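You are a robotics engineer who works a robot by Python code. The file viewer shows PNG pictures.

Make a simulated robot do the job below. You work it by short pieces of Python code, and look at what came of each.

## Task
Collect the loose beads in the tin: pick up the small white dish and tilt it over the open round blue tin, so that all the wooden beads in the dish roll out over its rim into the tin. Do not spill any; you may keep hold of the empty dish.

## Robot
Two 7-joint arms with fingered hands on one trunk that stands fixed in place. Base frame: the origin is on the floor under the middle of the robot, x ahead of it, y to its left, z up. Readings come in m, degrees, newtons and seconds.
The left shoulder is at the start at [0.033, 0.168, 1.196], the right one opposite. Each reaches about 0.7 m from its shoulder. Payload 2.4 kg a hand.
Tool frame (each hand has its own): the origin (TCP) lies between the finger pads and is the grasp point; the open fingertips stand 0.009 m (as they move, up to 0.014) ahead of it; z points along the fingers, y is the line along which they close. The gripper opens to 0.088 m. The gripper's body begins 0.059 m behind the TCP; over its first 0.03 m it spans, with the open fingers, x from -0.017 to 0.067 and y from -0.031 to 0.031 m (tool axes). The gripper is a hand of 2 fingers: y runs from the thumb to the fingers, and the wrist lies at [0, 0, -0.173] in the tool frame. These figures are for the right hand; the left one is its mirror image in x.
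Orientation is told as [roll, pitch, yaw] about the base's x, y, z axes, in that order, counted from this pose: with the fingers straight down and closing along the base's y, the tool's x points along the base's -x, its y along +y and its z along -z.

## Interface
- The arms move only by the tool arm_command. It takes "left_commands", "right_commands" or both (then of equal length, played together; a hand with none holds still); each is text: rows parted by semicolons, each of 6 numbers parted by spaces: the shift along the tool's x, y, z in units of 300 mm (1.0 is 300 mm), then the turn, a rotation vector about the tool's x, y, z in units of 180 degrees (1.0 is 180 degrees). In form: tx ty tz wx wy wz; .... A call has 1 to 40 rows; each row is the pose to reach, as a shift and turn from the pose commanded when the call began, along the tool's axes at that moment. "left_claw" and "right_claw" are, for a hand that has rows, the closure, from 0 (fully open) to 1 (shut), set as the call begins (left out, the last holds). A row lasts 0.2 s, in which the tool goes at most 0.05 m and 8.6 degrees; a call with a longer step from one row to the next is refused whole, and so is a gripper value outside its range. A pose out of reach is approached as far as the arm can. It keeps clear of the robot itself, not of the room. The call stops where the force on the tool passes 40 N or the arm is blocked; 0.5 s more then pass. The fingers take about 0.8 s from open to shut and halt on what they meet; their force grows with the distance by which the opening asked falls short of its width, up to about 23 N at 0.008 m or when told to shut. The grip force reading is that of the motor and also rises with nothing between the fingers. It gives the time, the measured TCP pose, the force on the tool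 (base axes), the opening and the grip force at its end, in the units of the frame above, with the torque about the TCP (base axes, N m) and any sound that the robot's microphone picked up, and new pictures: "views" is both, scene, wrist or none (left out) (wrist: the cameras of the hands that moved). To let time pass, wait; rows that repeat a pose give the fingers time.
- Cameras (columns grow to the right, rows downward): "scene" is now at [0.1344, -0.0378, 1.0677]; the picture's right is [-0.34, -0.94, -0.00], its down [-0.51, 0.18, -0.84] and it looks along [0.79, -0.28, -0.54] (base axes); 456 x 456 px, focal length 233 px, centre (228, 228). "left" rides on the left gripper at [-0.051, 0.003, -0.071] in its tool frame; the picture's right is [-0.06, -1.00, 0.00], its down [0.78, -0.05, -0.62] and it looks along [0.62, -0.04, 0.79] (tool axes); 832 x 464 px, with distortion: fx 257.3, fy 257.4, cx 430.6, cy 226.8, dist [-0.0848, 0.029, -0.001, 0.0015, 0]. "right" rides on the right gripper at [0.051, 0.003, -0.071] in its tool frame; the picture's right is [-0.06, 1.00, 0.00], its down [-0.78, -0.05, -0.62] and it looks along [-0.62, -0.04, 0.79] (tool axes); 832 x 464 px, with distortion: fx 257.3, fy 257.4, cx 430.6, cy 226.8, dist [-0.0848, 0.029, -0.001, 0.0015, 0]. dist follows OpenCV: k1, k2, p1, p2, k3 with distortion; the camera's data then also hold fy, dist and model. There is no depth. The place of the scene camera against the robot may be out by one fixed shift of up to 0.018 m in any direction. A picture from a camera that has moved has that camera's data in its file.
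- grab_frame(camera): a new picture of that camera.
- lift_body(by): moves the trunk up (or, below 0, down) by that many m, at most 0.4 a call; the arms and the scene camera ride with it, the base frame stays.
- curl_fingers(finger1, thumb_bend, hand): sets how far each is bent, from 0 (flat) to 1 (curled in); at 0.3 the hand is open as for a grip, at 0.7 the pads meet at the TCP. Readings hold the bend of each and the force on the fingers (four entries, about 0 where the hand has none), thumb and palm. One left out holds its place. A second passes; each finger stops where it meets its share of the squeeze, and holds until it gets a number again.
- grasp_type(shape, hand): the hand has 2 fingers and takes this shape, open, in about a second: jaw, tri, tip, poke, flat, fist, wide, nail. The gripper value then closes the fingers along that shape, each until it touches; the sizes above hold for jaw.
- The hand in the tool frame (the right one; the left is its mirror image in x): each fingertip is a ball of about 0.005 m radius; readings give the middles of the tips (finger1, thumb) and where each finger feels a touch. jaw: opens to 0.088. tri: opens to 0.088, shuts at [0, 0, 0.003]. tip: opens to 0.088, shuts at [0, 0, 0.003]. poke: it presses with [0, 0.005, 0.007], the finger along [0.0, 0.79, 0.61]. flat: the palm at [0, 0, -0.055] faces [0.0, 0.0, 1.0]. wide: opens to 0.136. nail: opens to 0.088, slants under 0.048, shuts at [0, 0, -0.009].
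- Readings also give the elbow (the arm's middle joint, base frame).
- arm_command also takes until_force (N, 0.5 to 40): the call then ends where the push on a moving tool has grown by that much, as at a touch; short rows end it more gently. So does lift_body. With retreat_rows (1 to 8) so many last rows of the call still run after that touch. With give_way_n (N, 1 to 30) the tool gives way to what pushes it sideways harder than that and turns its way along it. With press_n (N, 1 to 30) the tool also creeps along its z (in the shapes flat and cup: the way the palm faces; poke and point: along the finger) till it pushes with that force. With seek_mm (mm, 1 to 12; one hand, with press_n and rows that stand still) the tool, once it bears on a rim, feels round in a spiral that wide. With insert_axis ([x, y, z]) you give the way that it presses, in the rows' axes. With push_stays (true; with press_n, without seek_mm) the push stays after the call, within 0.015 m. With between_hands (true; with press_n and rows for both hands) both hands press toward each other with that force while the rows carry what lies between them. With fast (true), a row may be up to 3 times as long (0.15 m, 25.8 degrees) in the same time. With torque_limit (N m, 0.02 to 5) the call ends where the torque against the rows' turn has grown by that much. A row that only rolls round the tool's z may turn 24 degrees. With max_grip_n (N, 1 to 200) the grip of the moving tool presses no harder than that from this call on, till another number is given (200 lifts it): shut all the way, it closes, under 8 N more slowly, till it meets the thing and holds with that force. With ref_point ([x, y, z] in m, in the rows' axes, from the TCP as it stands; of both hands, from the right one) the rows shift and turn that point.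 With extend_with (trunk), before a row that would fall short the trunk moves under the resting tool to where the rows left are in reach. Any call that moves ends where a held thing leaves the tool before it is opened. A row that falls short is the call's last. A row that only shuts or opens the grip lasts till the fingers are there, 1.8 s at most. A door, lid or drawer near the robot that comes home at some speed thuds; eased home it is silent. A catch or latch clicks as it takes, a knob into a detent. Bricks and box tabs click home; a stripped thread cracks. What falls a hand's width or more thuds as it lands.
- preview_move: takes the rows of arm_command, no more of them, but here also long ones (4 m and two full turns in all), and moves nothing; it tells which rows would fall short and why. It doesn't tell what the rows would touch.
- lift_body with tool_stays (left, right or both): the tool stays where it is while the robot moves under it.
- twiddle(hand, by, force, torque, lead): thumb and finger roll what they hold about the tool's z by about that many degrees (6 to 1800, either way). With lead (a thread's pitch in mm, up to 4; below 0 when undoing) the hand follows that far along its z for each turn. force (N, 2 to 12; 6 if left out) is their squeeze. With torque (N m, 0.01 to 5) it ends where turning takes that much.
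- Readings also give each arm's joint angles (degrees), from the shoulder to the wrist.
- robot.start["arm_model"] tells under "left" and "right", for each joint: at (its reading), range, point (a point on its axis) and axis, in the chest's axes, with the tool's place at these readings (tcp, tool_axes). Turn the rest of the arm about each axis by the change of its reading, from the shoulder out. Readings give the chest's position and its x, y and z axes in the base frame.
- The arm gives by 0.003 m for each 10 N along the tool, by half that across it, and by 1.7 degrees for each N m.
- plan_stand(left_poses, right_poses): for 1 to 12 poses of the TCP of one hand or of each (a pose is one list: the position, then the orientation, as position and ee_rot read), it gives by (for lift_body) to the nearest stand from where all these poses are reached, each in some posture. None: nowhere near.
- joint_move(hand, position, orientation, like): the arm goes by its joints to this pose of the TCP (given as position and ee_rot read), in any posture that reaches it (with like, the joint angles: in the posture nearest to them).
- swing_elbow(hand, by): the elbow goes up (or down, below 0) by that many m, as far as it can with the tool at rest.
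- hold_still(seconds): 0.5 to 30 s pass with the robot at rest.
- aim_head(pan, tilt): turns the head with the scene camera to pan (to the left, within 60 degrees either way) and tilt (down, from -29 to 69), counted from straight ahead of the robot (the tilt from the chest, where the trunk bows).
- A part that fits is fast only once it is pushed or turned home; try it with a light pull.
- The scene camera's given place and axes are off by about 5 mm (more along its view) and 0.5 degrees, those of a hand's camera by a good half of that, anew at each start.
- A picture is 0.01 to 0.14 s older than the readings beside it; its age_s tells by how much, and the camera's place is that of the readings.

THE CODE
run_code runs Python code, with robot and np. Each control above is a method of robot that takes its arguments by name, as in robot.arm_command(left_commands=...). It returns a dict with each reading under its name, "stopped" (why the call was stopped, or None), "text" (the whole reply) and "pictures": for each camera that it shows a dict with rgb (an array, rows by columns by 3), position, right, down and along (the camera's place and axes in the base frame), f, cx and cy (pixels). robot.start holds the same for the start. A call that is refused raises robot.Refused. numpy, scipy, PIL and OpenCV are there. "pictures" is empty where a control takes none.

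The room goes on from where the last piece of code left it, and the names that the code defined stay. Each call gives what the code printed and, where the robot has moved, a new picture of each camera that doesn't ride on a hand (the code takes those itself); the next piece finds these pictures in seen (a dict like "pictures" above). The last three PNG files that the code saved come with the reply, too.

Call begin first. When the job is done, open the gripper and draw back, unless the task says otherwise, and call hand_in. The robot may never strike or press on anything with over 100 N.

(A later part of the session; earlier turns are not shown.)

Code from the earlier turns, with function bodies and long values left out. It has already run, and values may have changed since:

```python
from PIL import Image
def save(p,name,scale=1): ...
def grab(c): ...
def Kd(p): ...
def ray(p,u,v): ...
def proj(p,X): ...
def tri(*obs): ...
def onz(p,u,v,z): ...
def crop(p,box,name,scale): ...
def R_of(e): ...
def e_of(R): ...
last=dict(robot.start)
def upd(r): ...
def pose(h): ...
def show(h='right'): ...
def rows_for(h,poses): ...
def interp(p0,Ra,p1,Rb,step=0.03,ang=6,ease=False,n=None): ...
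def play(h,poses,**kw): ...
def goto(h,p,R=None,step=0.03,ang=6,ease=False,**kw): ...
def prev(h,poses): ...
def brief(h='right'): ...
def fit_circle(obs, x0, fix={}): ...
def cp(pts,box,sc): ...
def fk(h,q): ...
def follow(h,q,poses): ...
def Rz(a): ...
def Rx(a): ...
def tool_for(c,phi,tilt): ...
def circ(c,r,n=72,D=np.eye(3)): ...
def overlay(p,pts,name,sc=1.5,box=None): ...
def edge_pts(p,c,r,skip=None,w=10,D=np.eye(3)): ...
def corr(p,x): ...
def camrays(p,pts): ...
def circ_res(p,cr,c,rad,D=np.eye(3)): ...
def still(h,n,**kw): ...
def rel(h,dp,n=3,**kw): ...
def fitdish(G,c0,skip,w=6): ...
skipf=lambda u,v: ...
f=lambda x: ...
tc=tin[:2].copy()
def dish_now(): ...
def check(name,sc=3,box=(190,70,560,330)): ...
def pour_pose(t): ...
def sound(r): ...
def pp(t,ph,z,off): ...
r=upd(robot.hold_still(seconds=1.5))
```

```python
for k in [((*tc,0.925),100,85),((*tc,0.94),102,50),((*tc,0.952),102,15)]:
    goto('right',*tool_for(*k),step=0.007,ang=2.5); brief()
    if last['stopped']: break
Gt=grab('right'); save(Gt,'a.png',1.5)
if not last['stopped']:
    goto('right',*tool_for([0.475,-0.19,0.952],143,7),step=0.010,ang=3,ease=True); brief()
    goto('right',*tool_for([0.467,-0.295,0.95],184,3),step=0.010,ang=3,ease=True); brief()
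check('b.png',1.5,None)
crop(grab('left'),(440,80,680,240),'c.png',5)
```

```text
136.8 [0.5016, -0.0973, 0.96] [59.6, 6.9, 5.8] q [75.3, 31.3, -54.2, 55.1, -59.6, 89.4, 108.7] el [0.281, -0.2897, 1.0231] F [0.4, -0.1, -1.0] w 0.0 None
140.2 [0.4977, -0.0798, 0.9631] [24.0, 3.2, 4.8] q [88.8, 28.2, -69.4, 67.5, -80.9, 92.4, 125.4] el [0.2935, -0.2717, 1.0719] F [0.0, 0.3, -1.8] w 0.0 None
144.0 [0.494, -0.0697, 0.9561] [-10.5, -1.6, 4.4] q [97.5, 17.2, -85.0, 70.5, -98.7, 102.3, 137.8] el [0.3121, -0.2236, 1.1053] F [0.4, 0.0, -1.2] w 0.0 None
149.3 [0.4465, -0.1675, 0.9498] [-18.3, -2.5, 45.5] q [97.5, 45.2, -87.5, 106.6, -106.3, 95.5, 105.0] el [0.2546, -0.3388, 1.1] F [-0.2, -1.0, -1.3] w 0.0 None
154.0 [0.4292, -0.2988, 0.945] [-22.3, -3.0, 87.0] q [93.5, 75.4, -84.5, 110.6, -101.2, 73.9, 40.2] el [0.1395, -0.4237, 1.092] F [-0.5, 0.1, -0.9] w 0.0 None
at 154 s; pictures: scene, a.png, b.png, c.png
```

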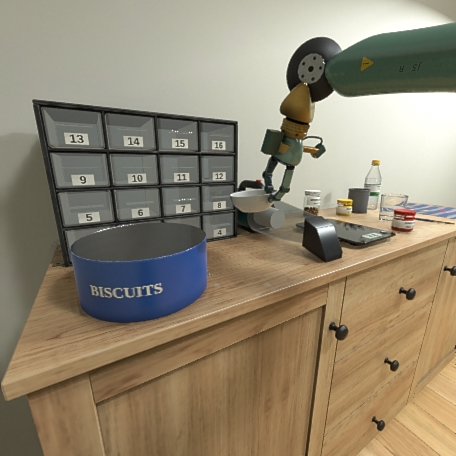

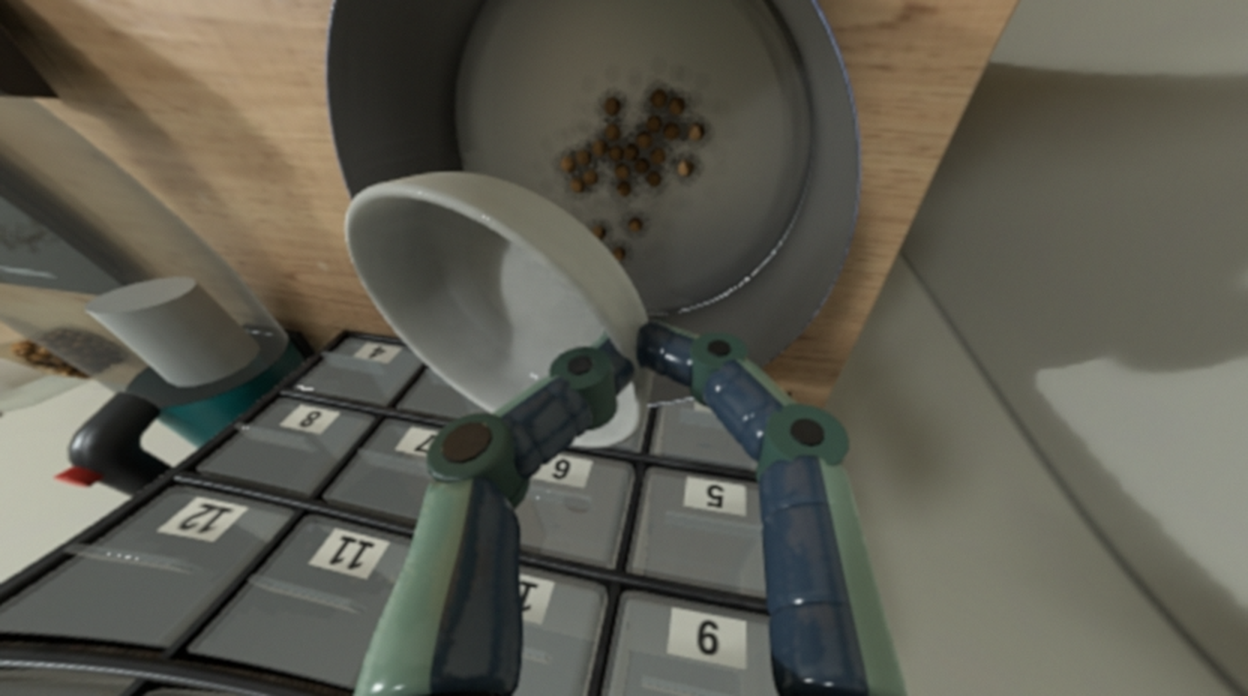

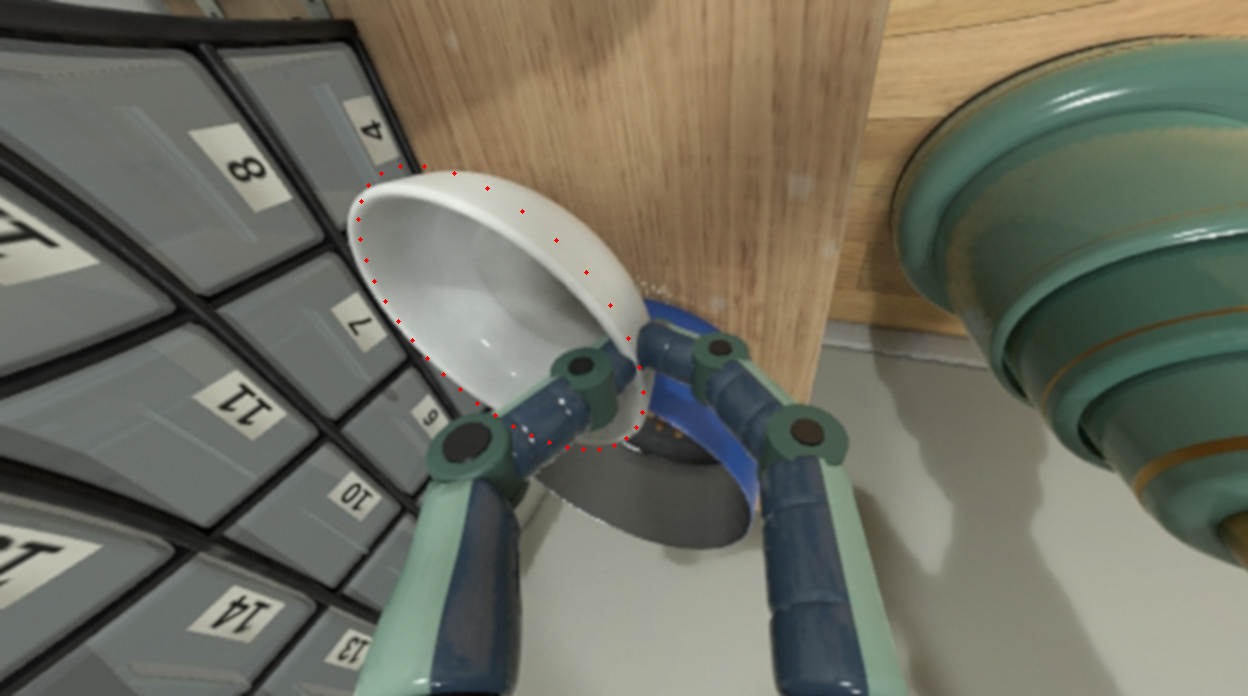

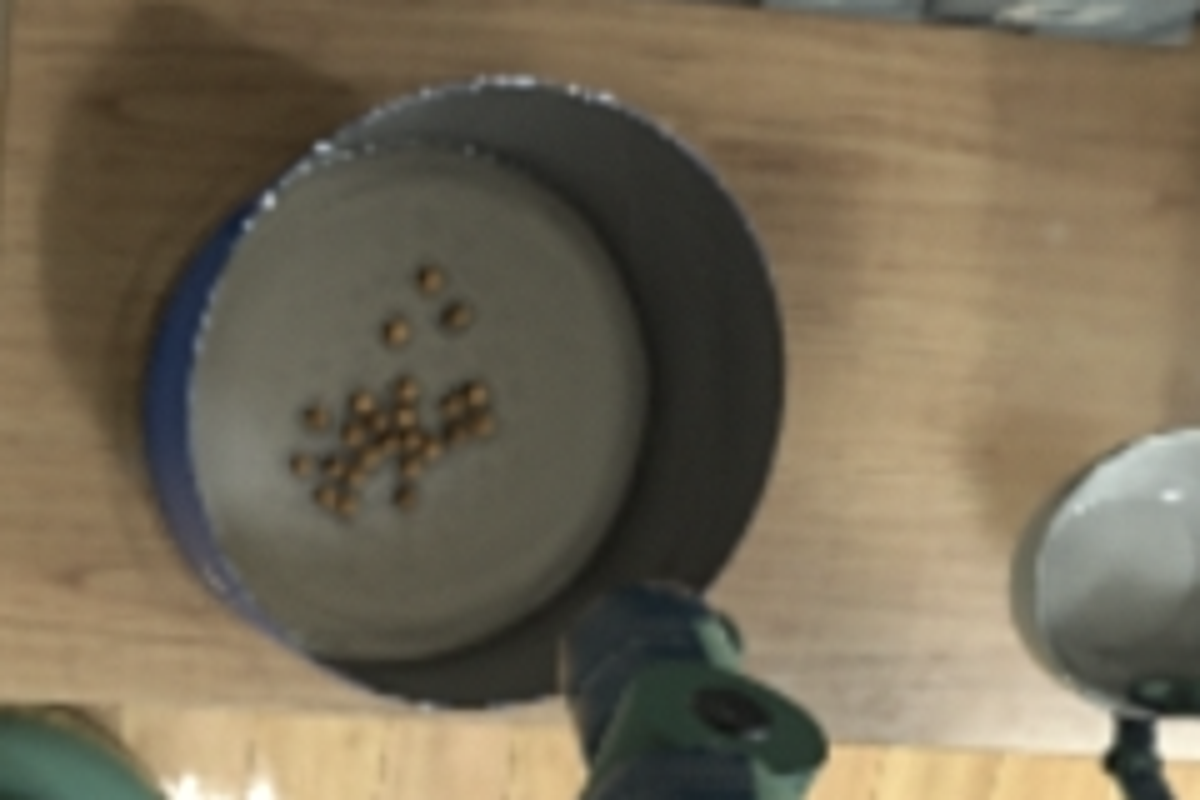

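```python
im=np.asarray(Gt['rgb']).astype(float)[45:190,355:490]
im=np.clip((im/255)**0.8*255*1.3,0,255).astype(np.uint8)
Image.fromarray(im).resize((135*7,145*7),Image.BICUBIC).save('a.png')
tg=[0.469,-0.303]
goto('right',*tool_for([*tg,0.895],184,2),step=0.008,ang=2); brief()
goto('right',*tool_for([*tg,0.845],184,1),step=0.007,ang=2); brief()
check('b.png',1.5,None)
r=goto('right',*tool_for([*tg,0.827],184,1),step=0.0015,until_force=1.5); brief(); print(dish_now()[:3])
upd(robot.hold_still(seconds=1)); print(last['right_mean force'])
check('c.png',1.5,None)
```

```text
155.9 [0.4322, -0.3038, 0.8891] [-23.2, -3.2, 87.1] q [89.9, 75.5, -92.2, 109.0, -106.7, 62.9, 41.2] el [0.1364, -0.4231, 1.0845] F [0.1, 0.2, -1.0] w 0.0 None
157.9 [0.4312, -0.3055, 0.839] [-24.5, -3.5, 87.1] q [82.6, 74.4, -94.8, 106.6, -113.5, 53.1, 43.9] el [0.1404, -0.4228, 1.0672] F [-0.1, 0.3, -1.0] w 0.0 None
STOPPED stopped in row 12 (right hand): the force on the tool changed by as much as was asked; the commanded pose now lies on the row's line, as far along as the tool got
160.8 [0.4321, -0.3067, 0.8245] [-24.3, -3.1, 86.6] q [80.9, 73.2, -95.2, 105.2, -115.0, 51.9, 45.1] el [0.142, -0.417, 1.0668] F [0.3, 0.2, -0.5] w 0.0 stopped in row 12 (right hand): the force on the tool changed by as much as was asked; the commanded pose now lies on the row's line, as far along as the tool got
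(array([ 0.4694, -0.3043,  0.8307]), np.float64(183.65617924737631), np.float64(1.079777084175895))
[0.2, 0.29, -0.39]
at 162 s; pictures: scene, a.png, b.png, c.png
```

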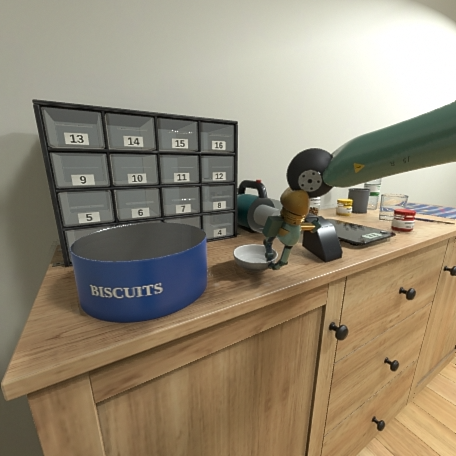

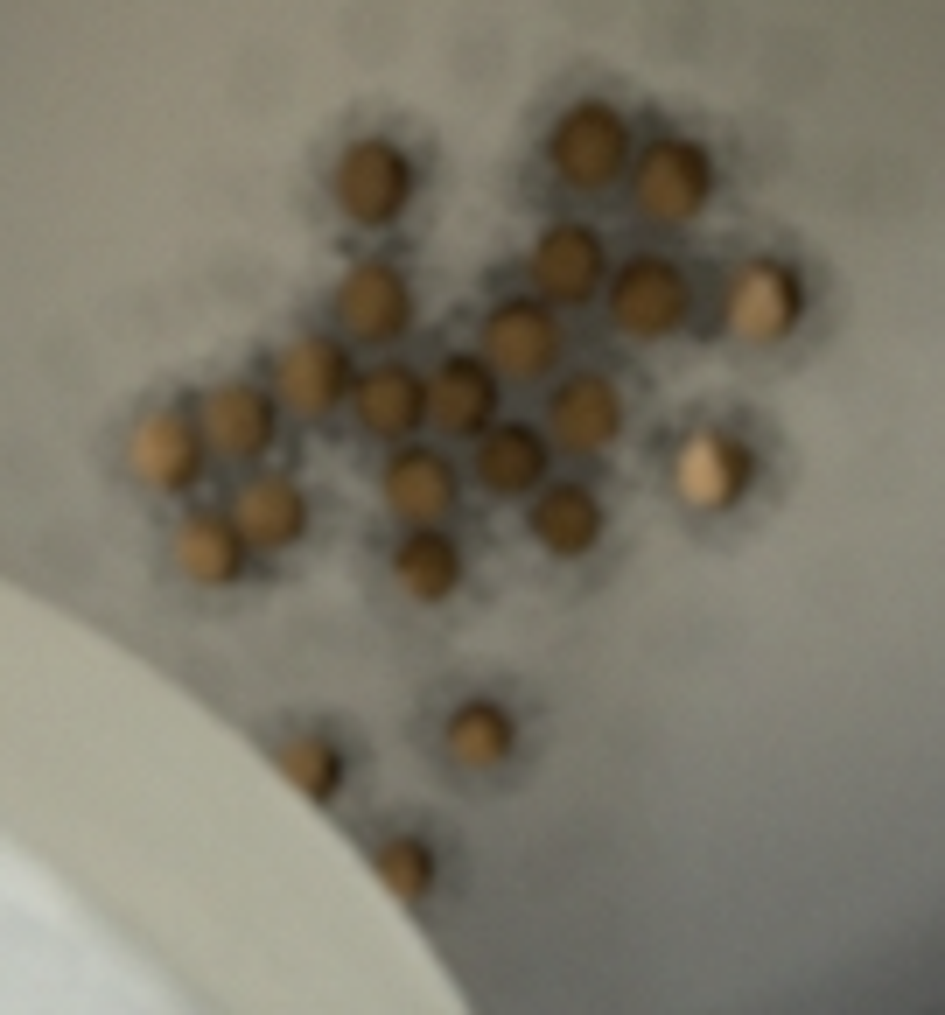

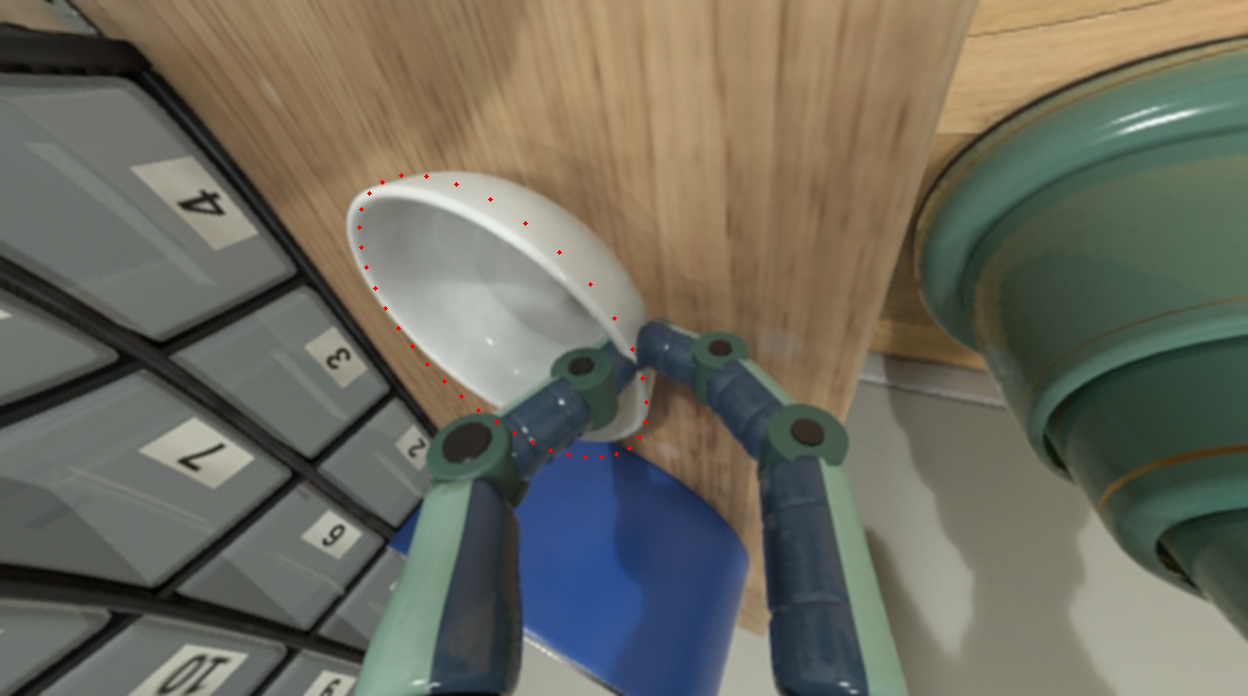

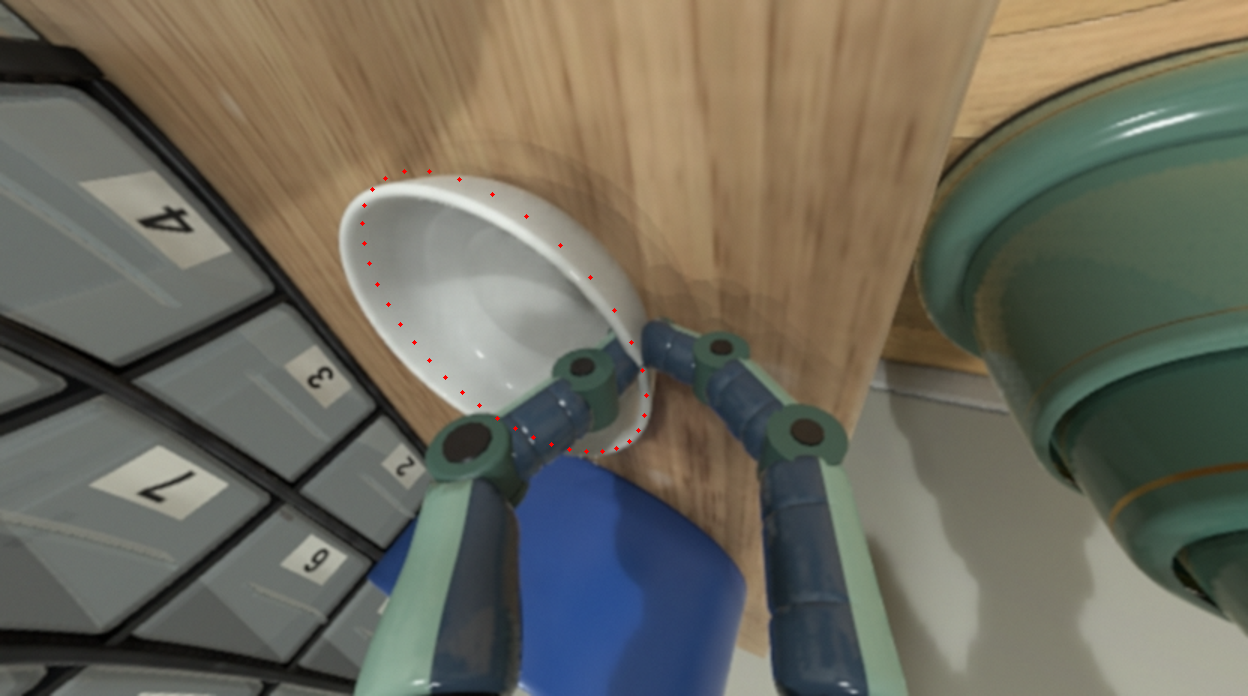

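```python
r=still('right',6,right_claw=0.75); show(); print(sound(r))
save(grab('right'),'a.png',1.5)
if last['right_width']>0.012:
    r=rel('right',[0,0,0.04],n=8); brief()
    r=goto('right',[0.45,-0.29,0.98],R_of([-8,0,87]),step=0.012,ang=2); brief()
    r=still('right',5,right_claw=0.0,max_grip_n=200); brief()
save(grab('right'),'b.png',1.5)
crop(grab('left'),(420,60,760,280),'c.png',3.5)
```

```text
t 163.9 stopped None {'position': [0.4322, -0.3068, 0.8246], 'ee_rot': [-24.3, -3.1, 86.6], 'force': [-1.0, -0.2, 0.3], 'wrist_torque': [0.03, -0.02, -0.02], 'width': 0.0228, 'gripper_force': 0.0, 'shape': 'jaw', 'bend': [0.6, 0.6], 'finger forces': [0.0, 0.0, 0.1, 0.0, 0.0, 0.1], 'fingertips': [[-0.0004, 0.0174, 0.0033], [0.0002, -0.017, 0.0033]], 'joint angles': [80.9, 73.3, -95.2, 105.2, -115.1, 51.9, 45.1], 'elbow': [0.142, -0.417, 1.0668], 'mean force': [-0.1, -0.05, 0.14], 'touch': [[0.0, 0.0017, 0.0038], [0.0003, -0.0008, 0.0017]]}
[]
166.0 [0.4312, -0.3059, 0.8657] [-24.3, -3.1, 86.6] q [85.0, 75.5, -91.7, 108.6, -110.8, 58.5, 43.1] el [0.1392, -0.4244, 1.0727] F [0.8, 0.6, 0.2] w 0.0228 None
168.4 [0.4506, -0.2904, 0.9801] [-8.1, 0.1, 87.2] q [100.2, 61.6, -83.6, 92.6, -92.2, 93.3, 33.6] el [0.1968, -0.3936, 1.1072] F [0.1, 1.4, -0.4] w 0.0225 None
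170.1 [0.4498, -0.2899, 0.9792] [-8.1, -0.1, 87.2] q [100.1, 61.7, -83.6, 92.8, -92.0, 93.2, 33.7] el [0.1968, -0.3936, 1.1072] F [-0.3, 0.0, -0.1] w 0.0877 None
at 170 s; pictures: scene, a.png, b.png, c.png
```

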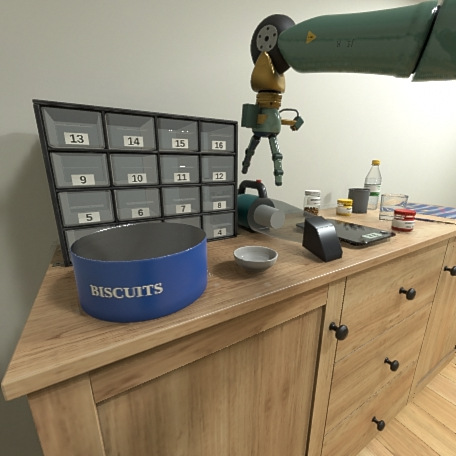

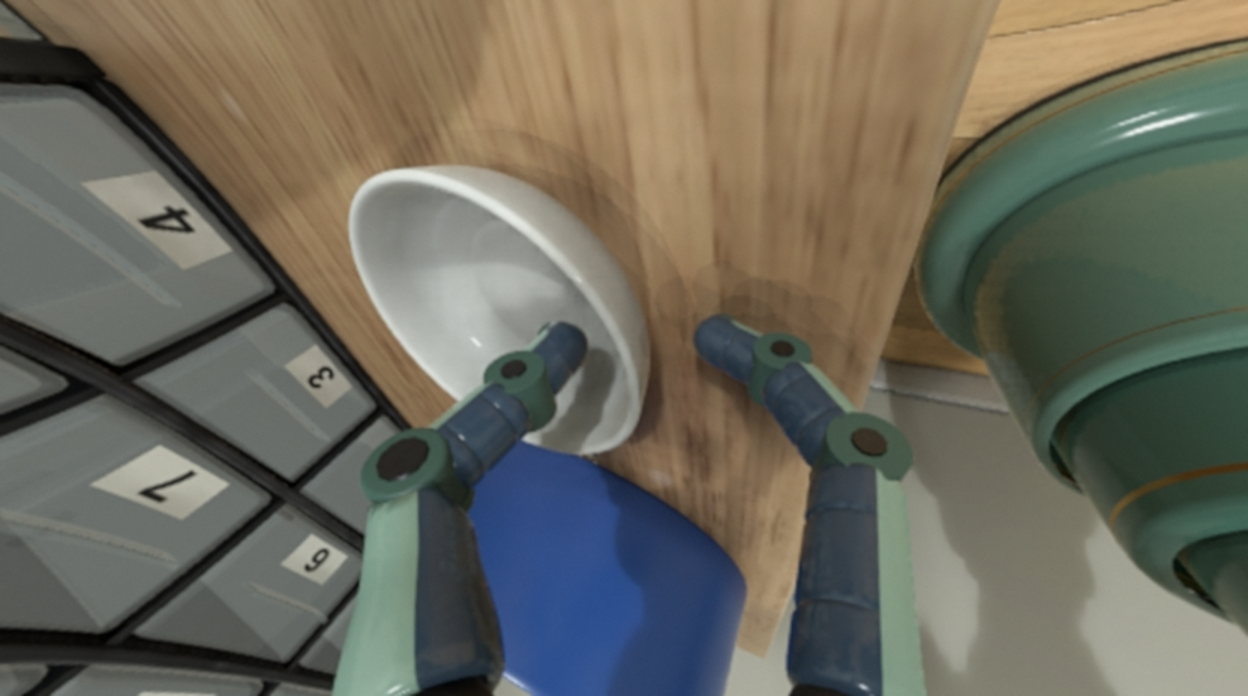

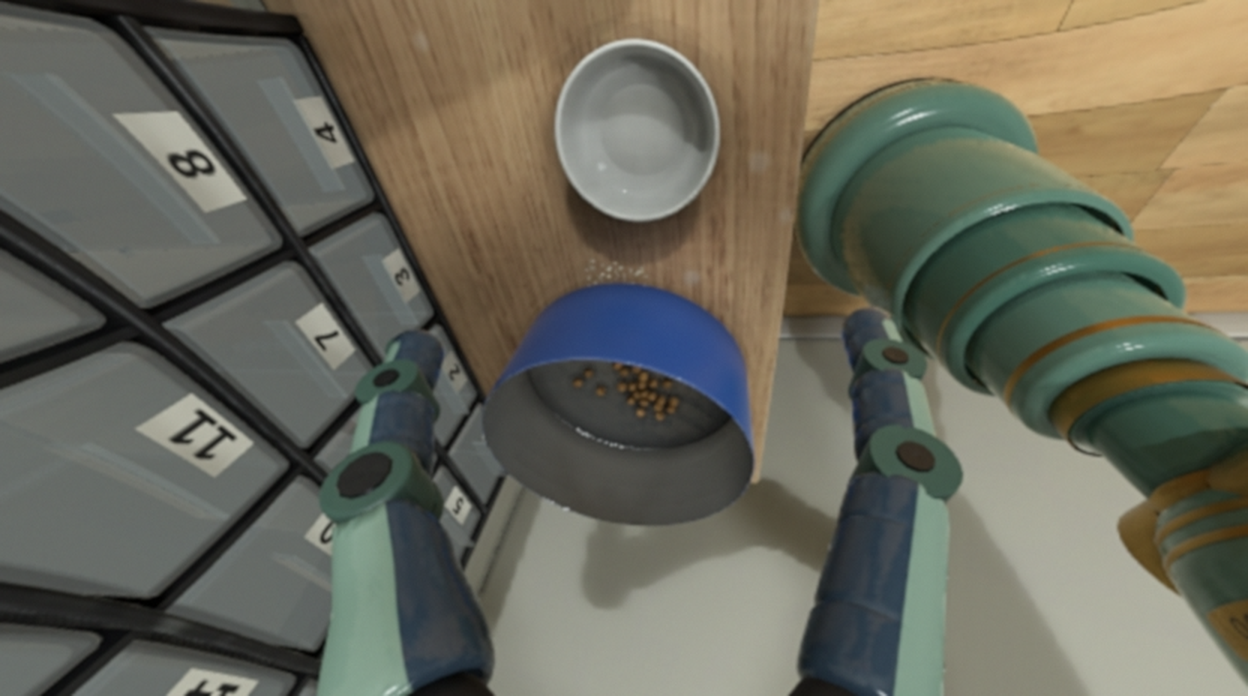

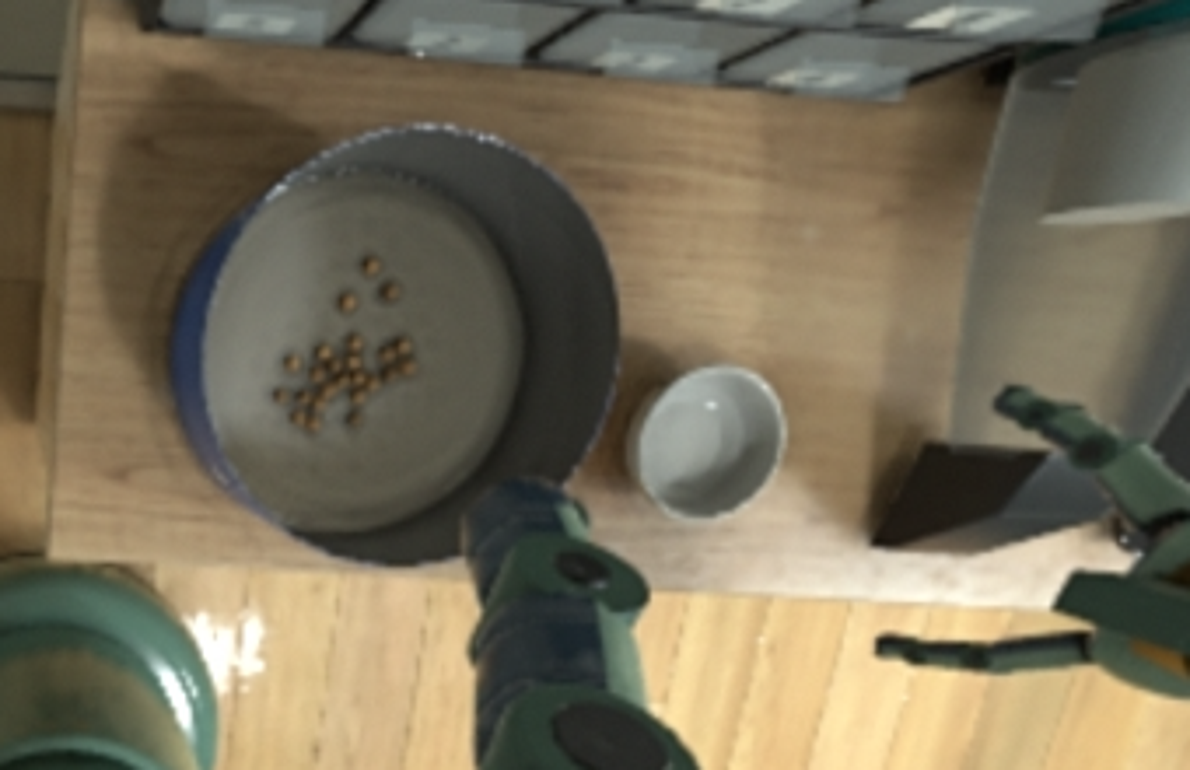

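```python
goto('right',[0.42,-0.29,1.05],R_of([-8,0,87]),step=0.015); brief()
upd(robot.hold_still(seconds=1))
save(grab('scene'),'a.png',2)
crop(grab('left'),(420,60,760,280),'b.png',3)
```

```text
171.7 [0.4202, -0.29, 1.0516] [-8.2, -0.1, 87.2] q [107.9, 63.5, -79.7, 96.1, -87.0, 103.7, 35.9] el [0.1865, -0.3984, 1.1315] F [-0.2, 1.0, 0.4] w 0.0877 None
at 173 s; pictures: scene, a.png, b.png
```

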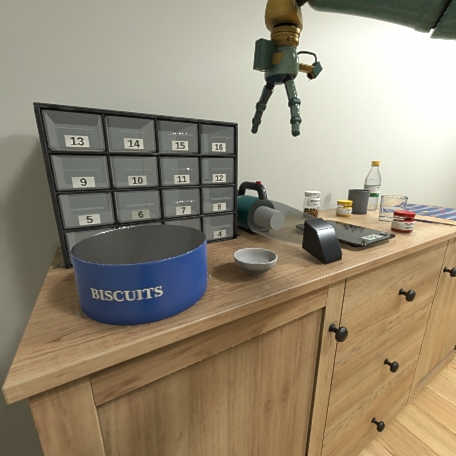

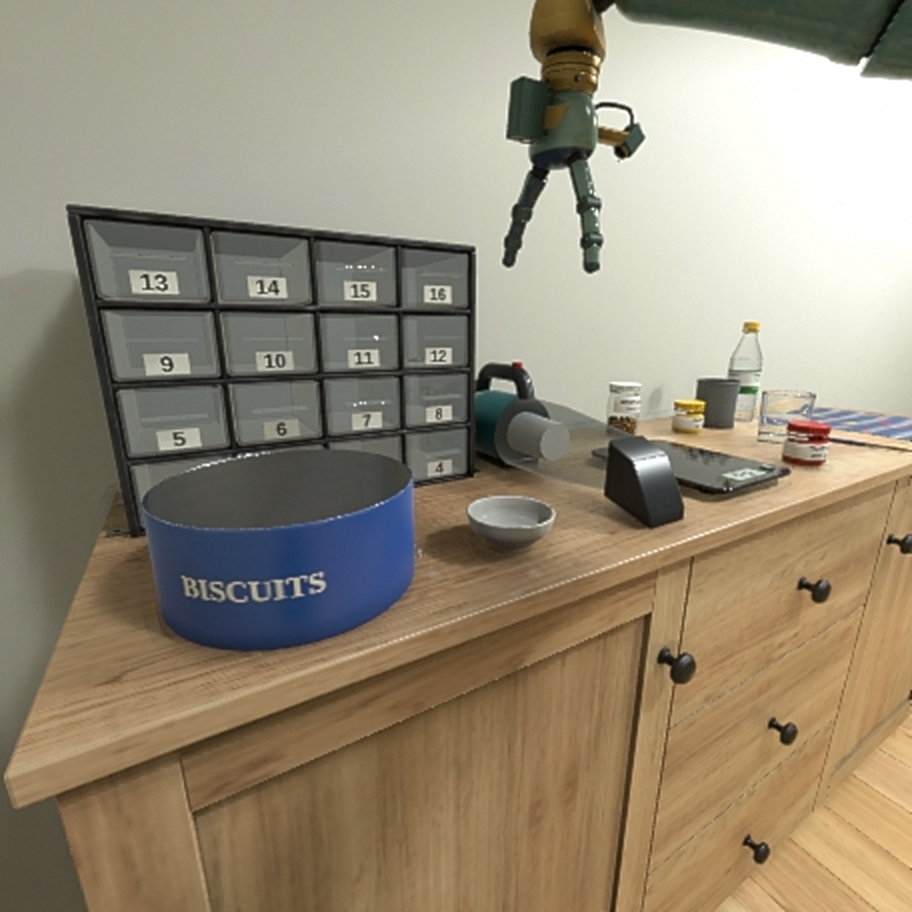

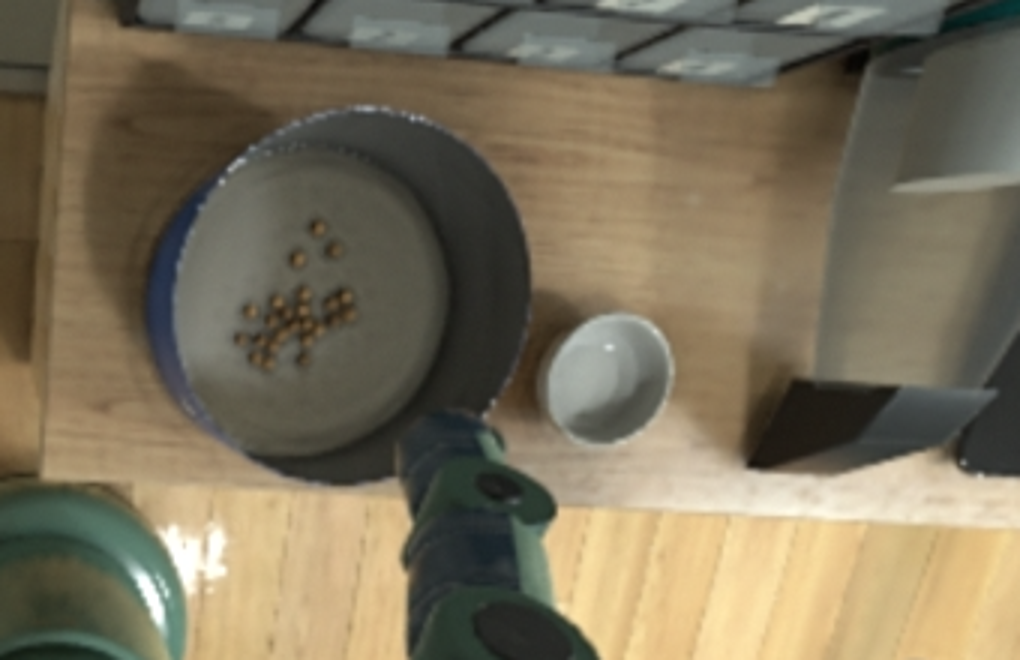

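Request:
hand_in()

```text
Handed in.
```

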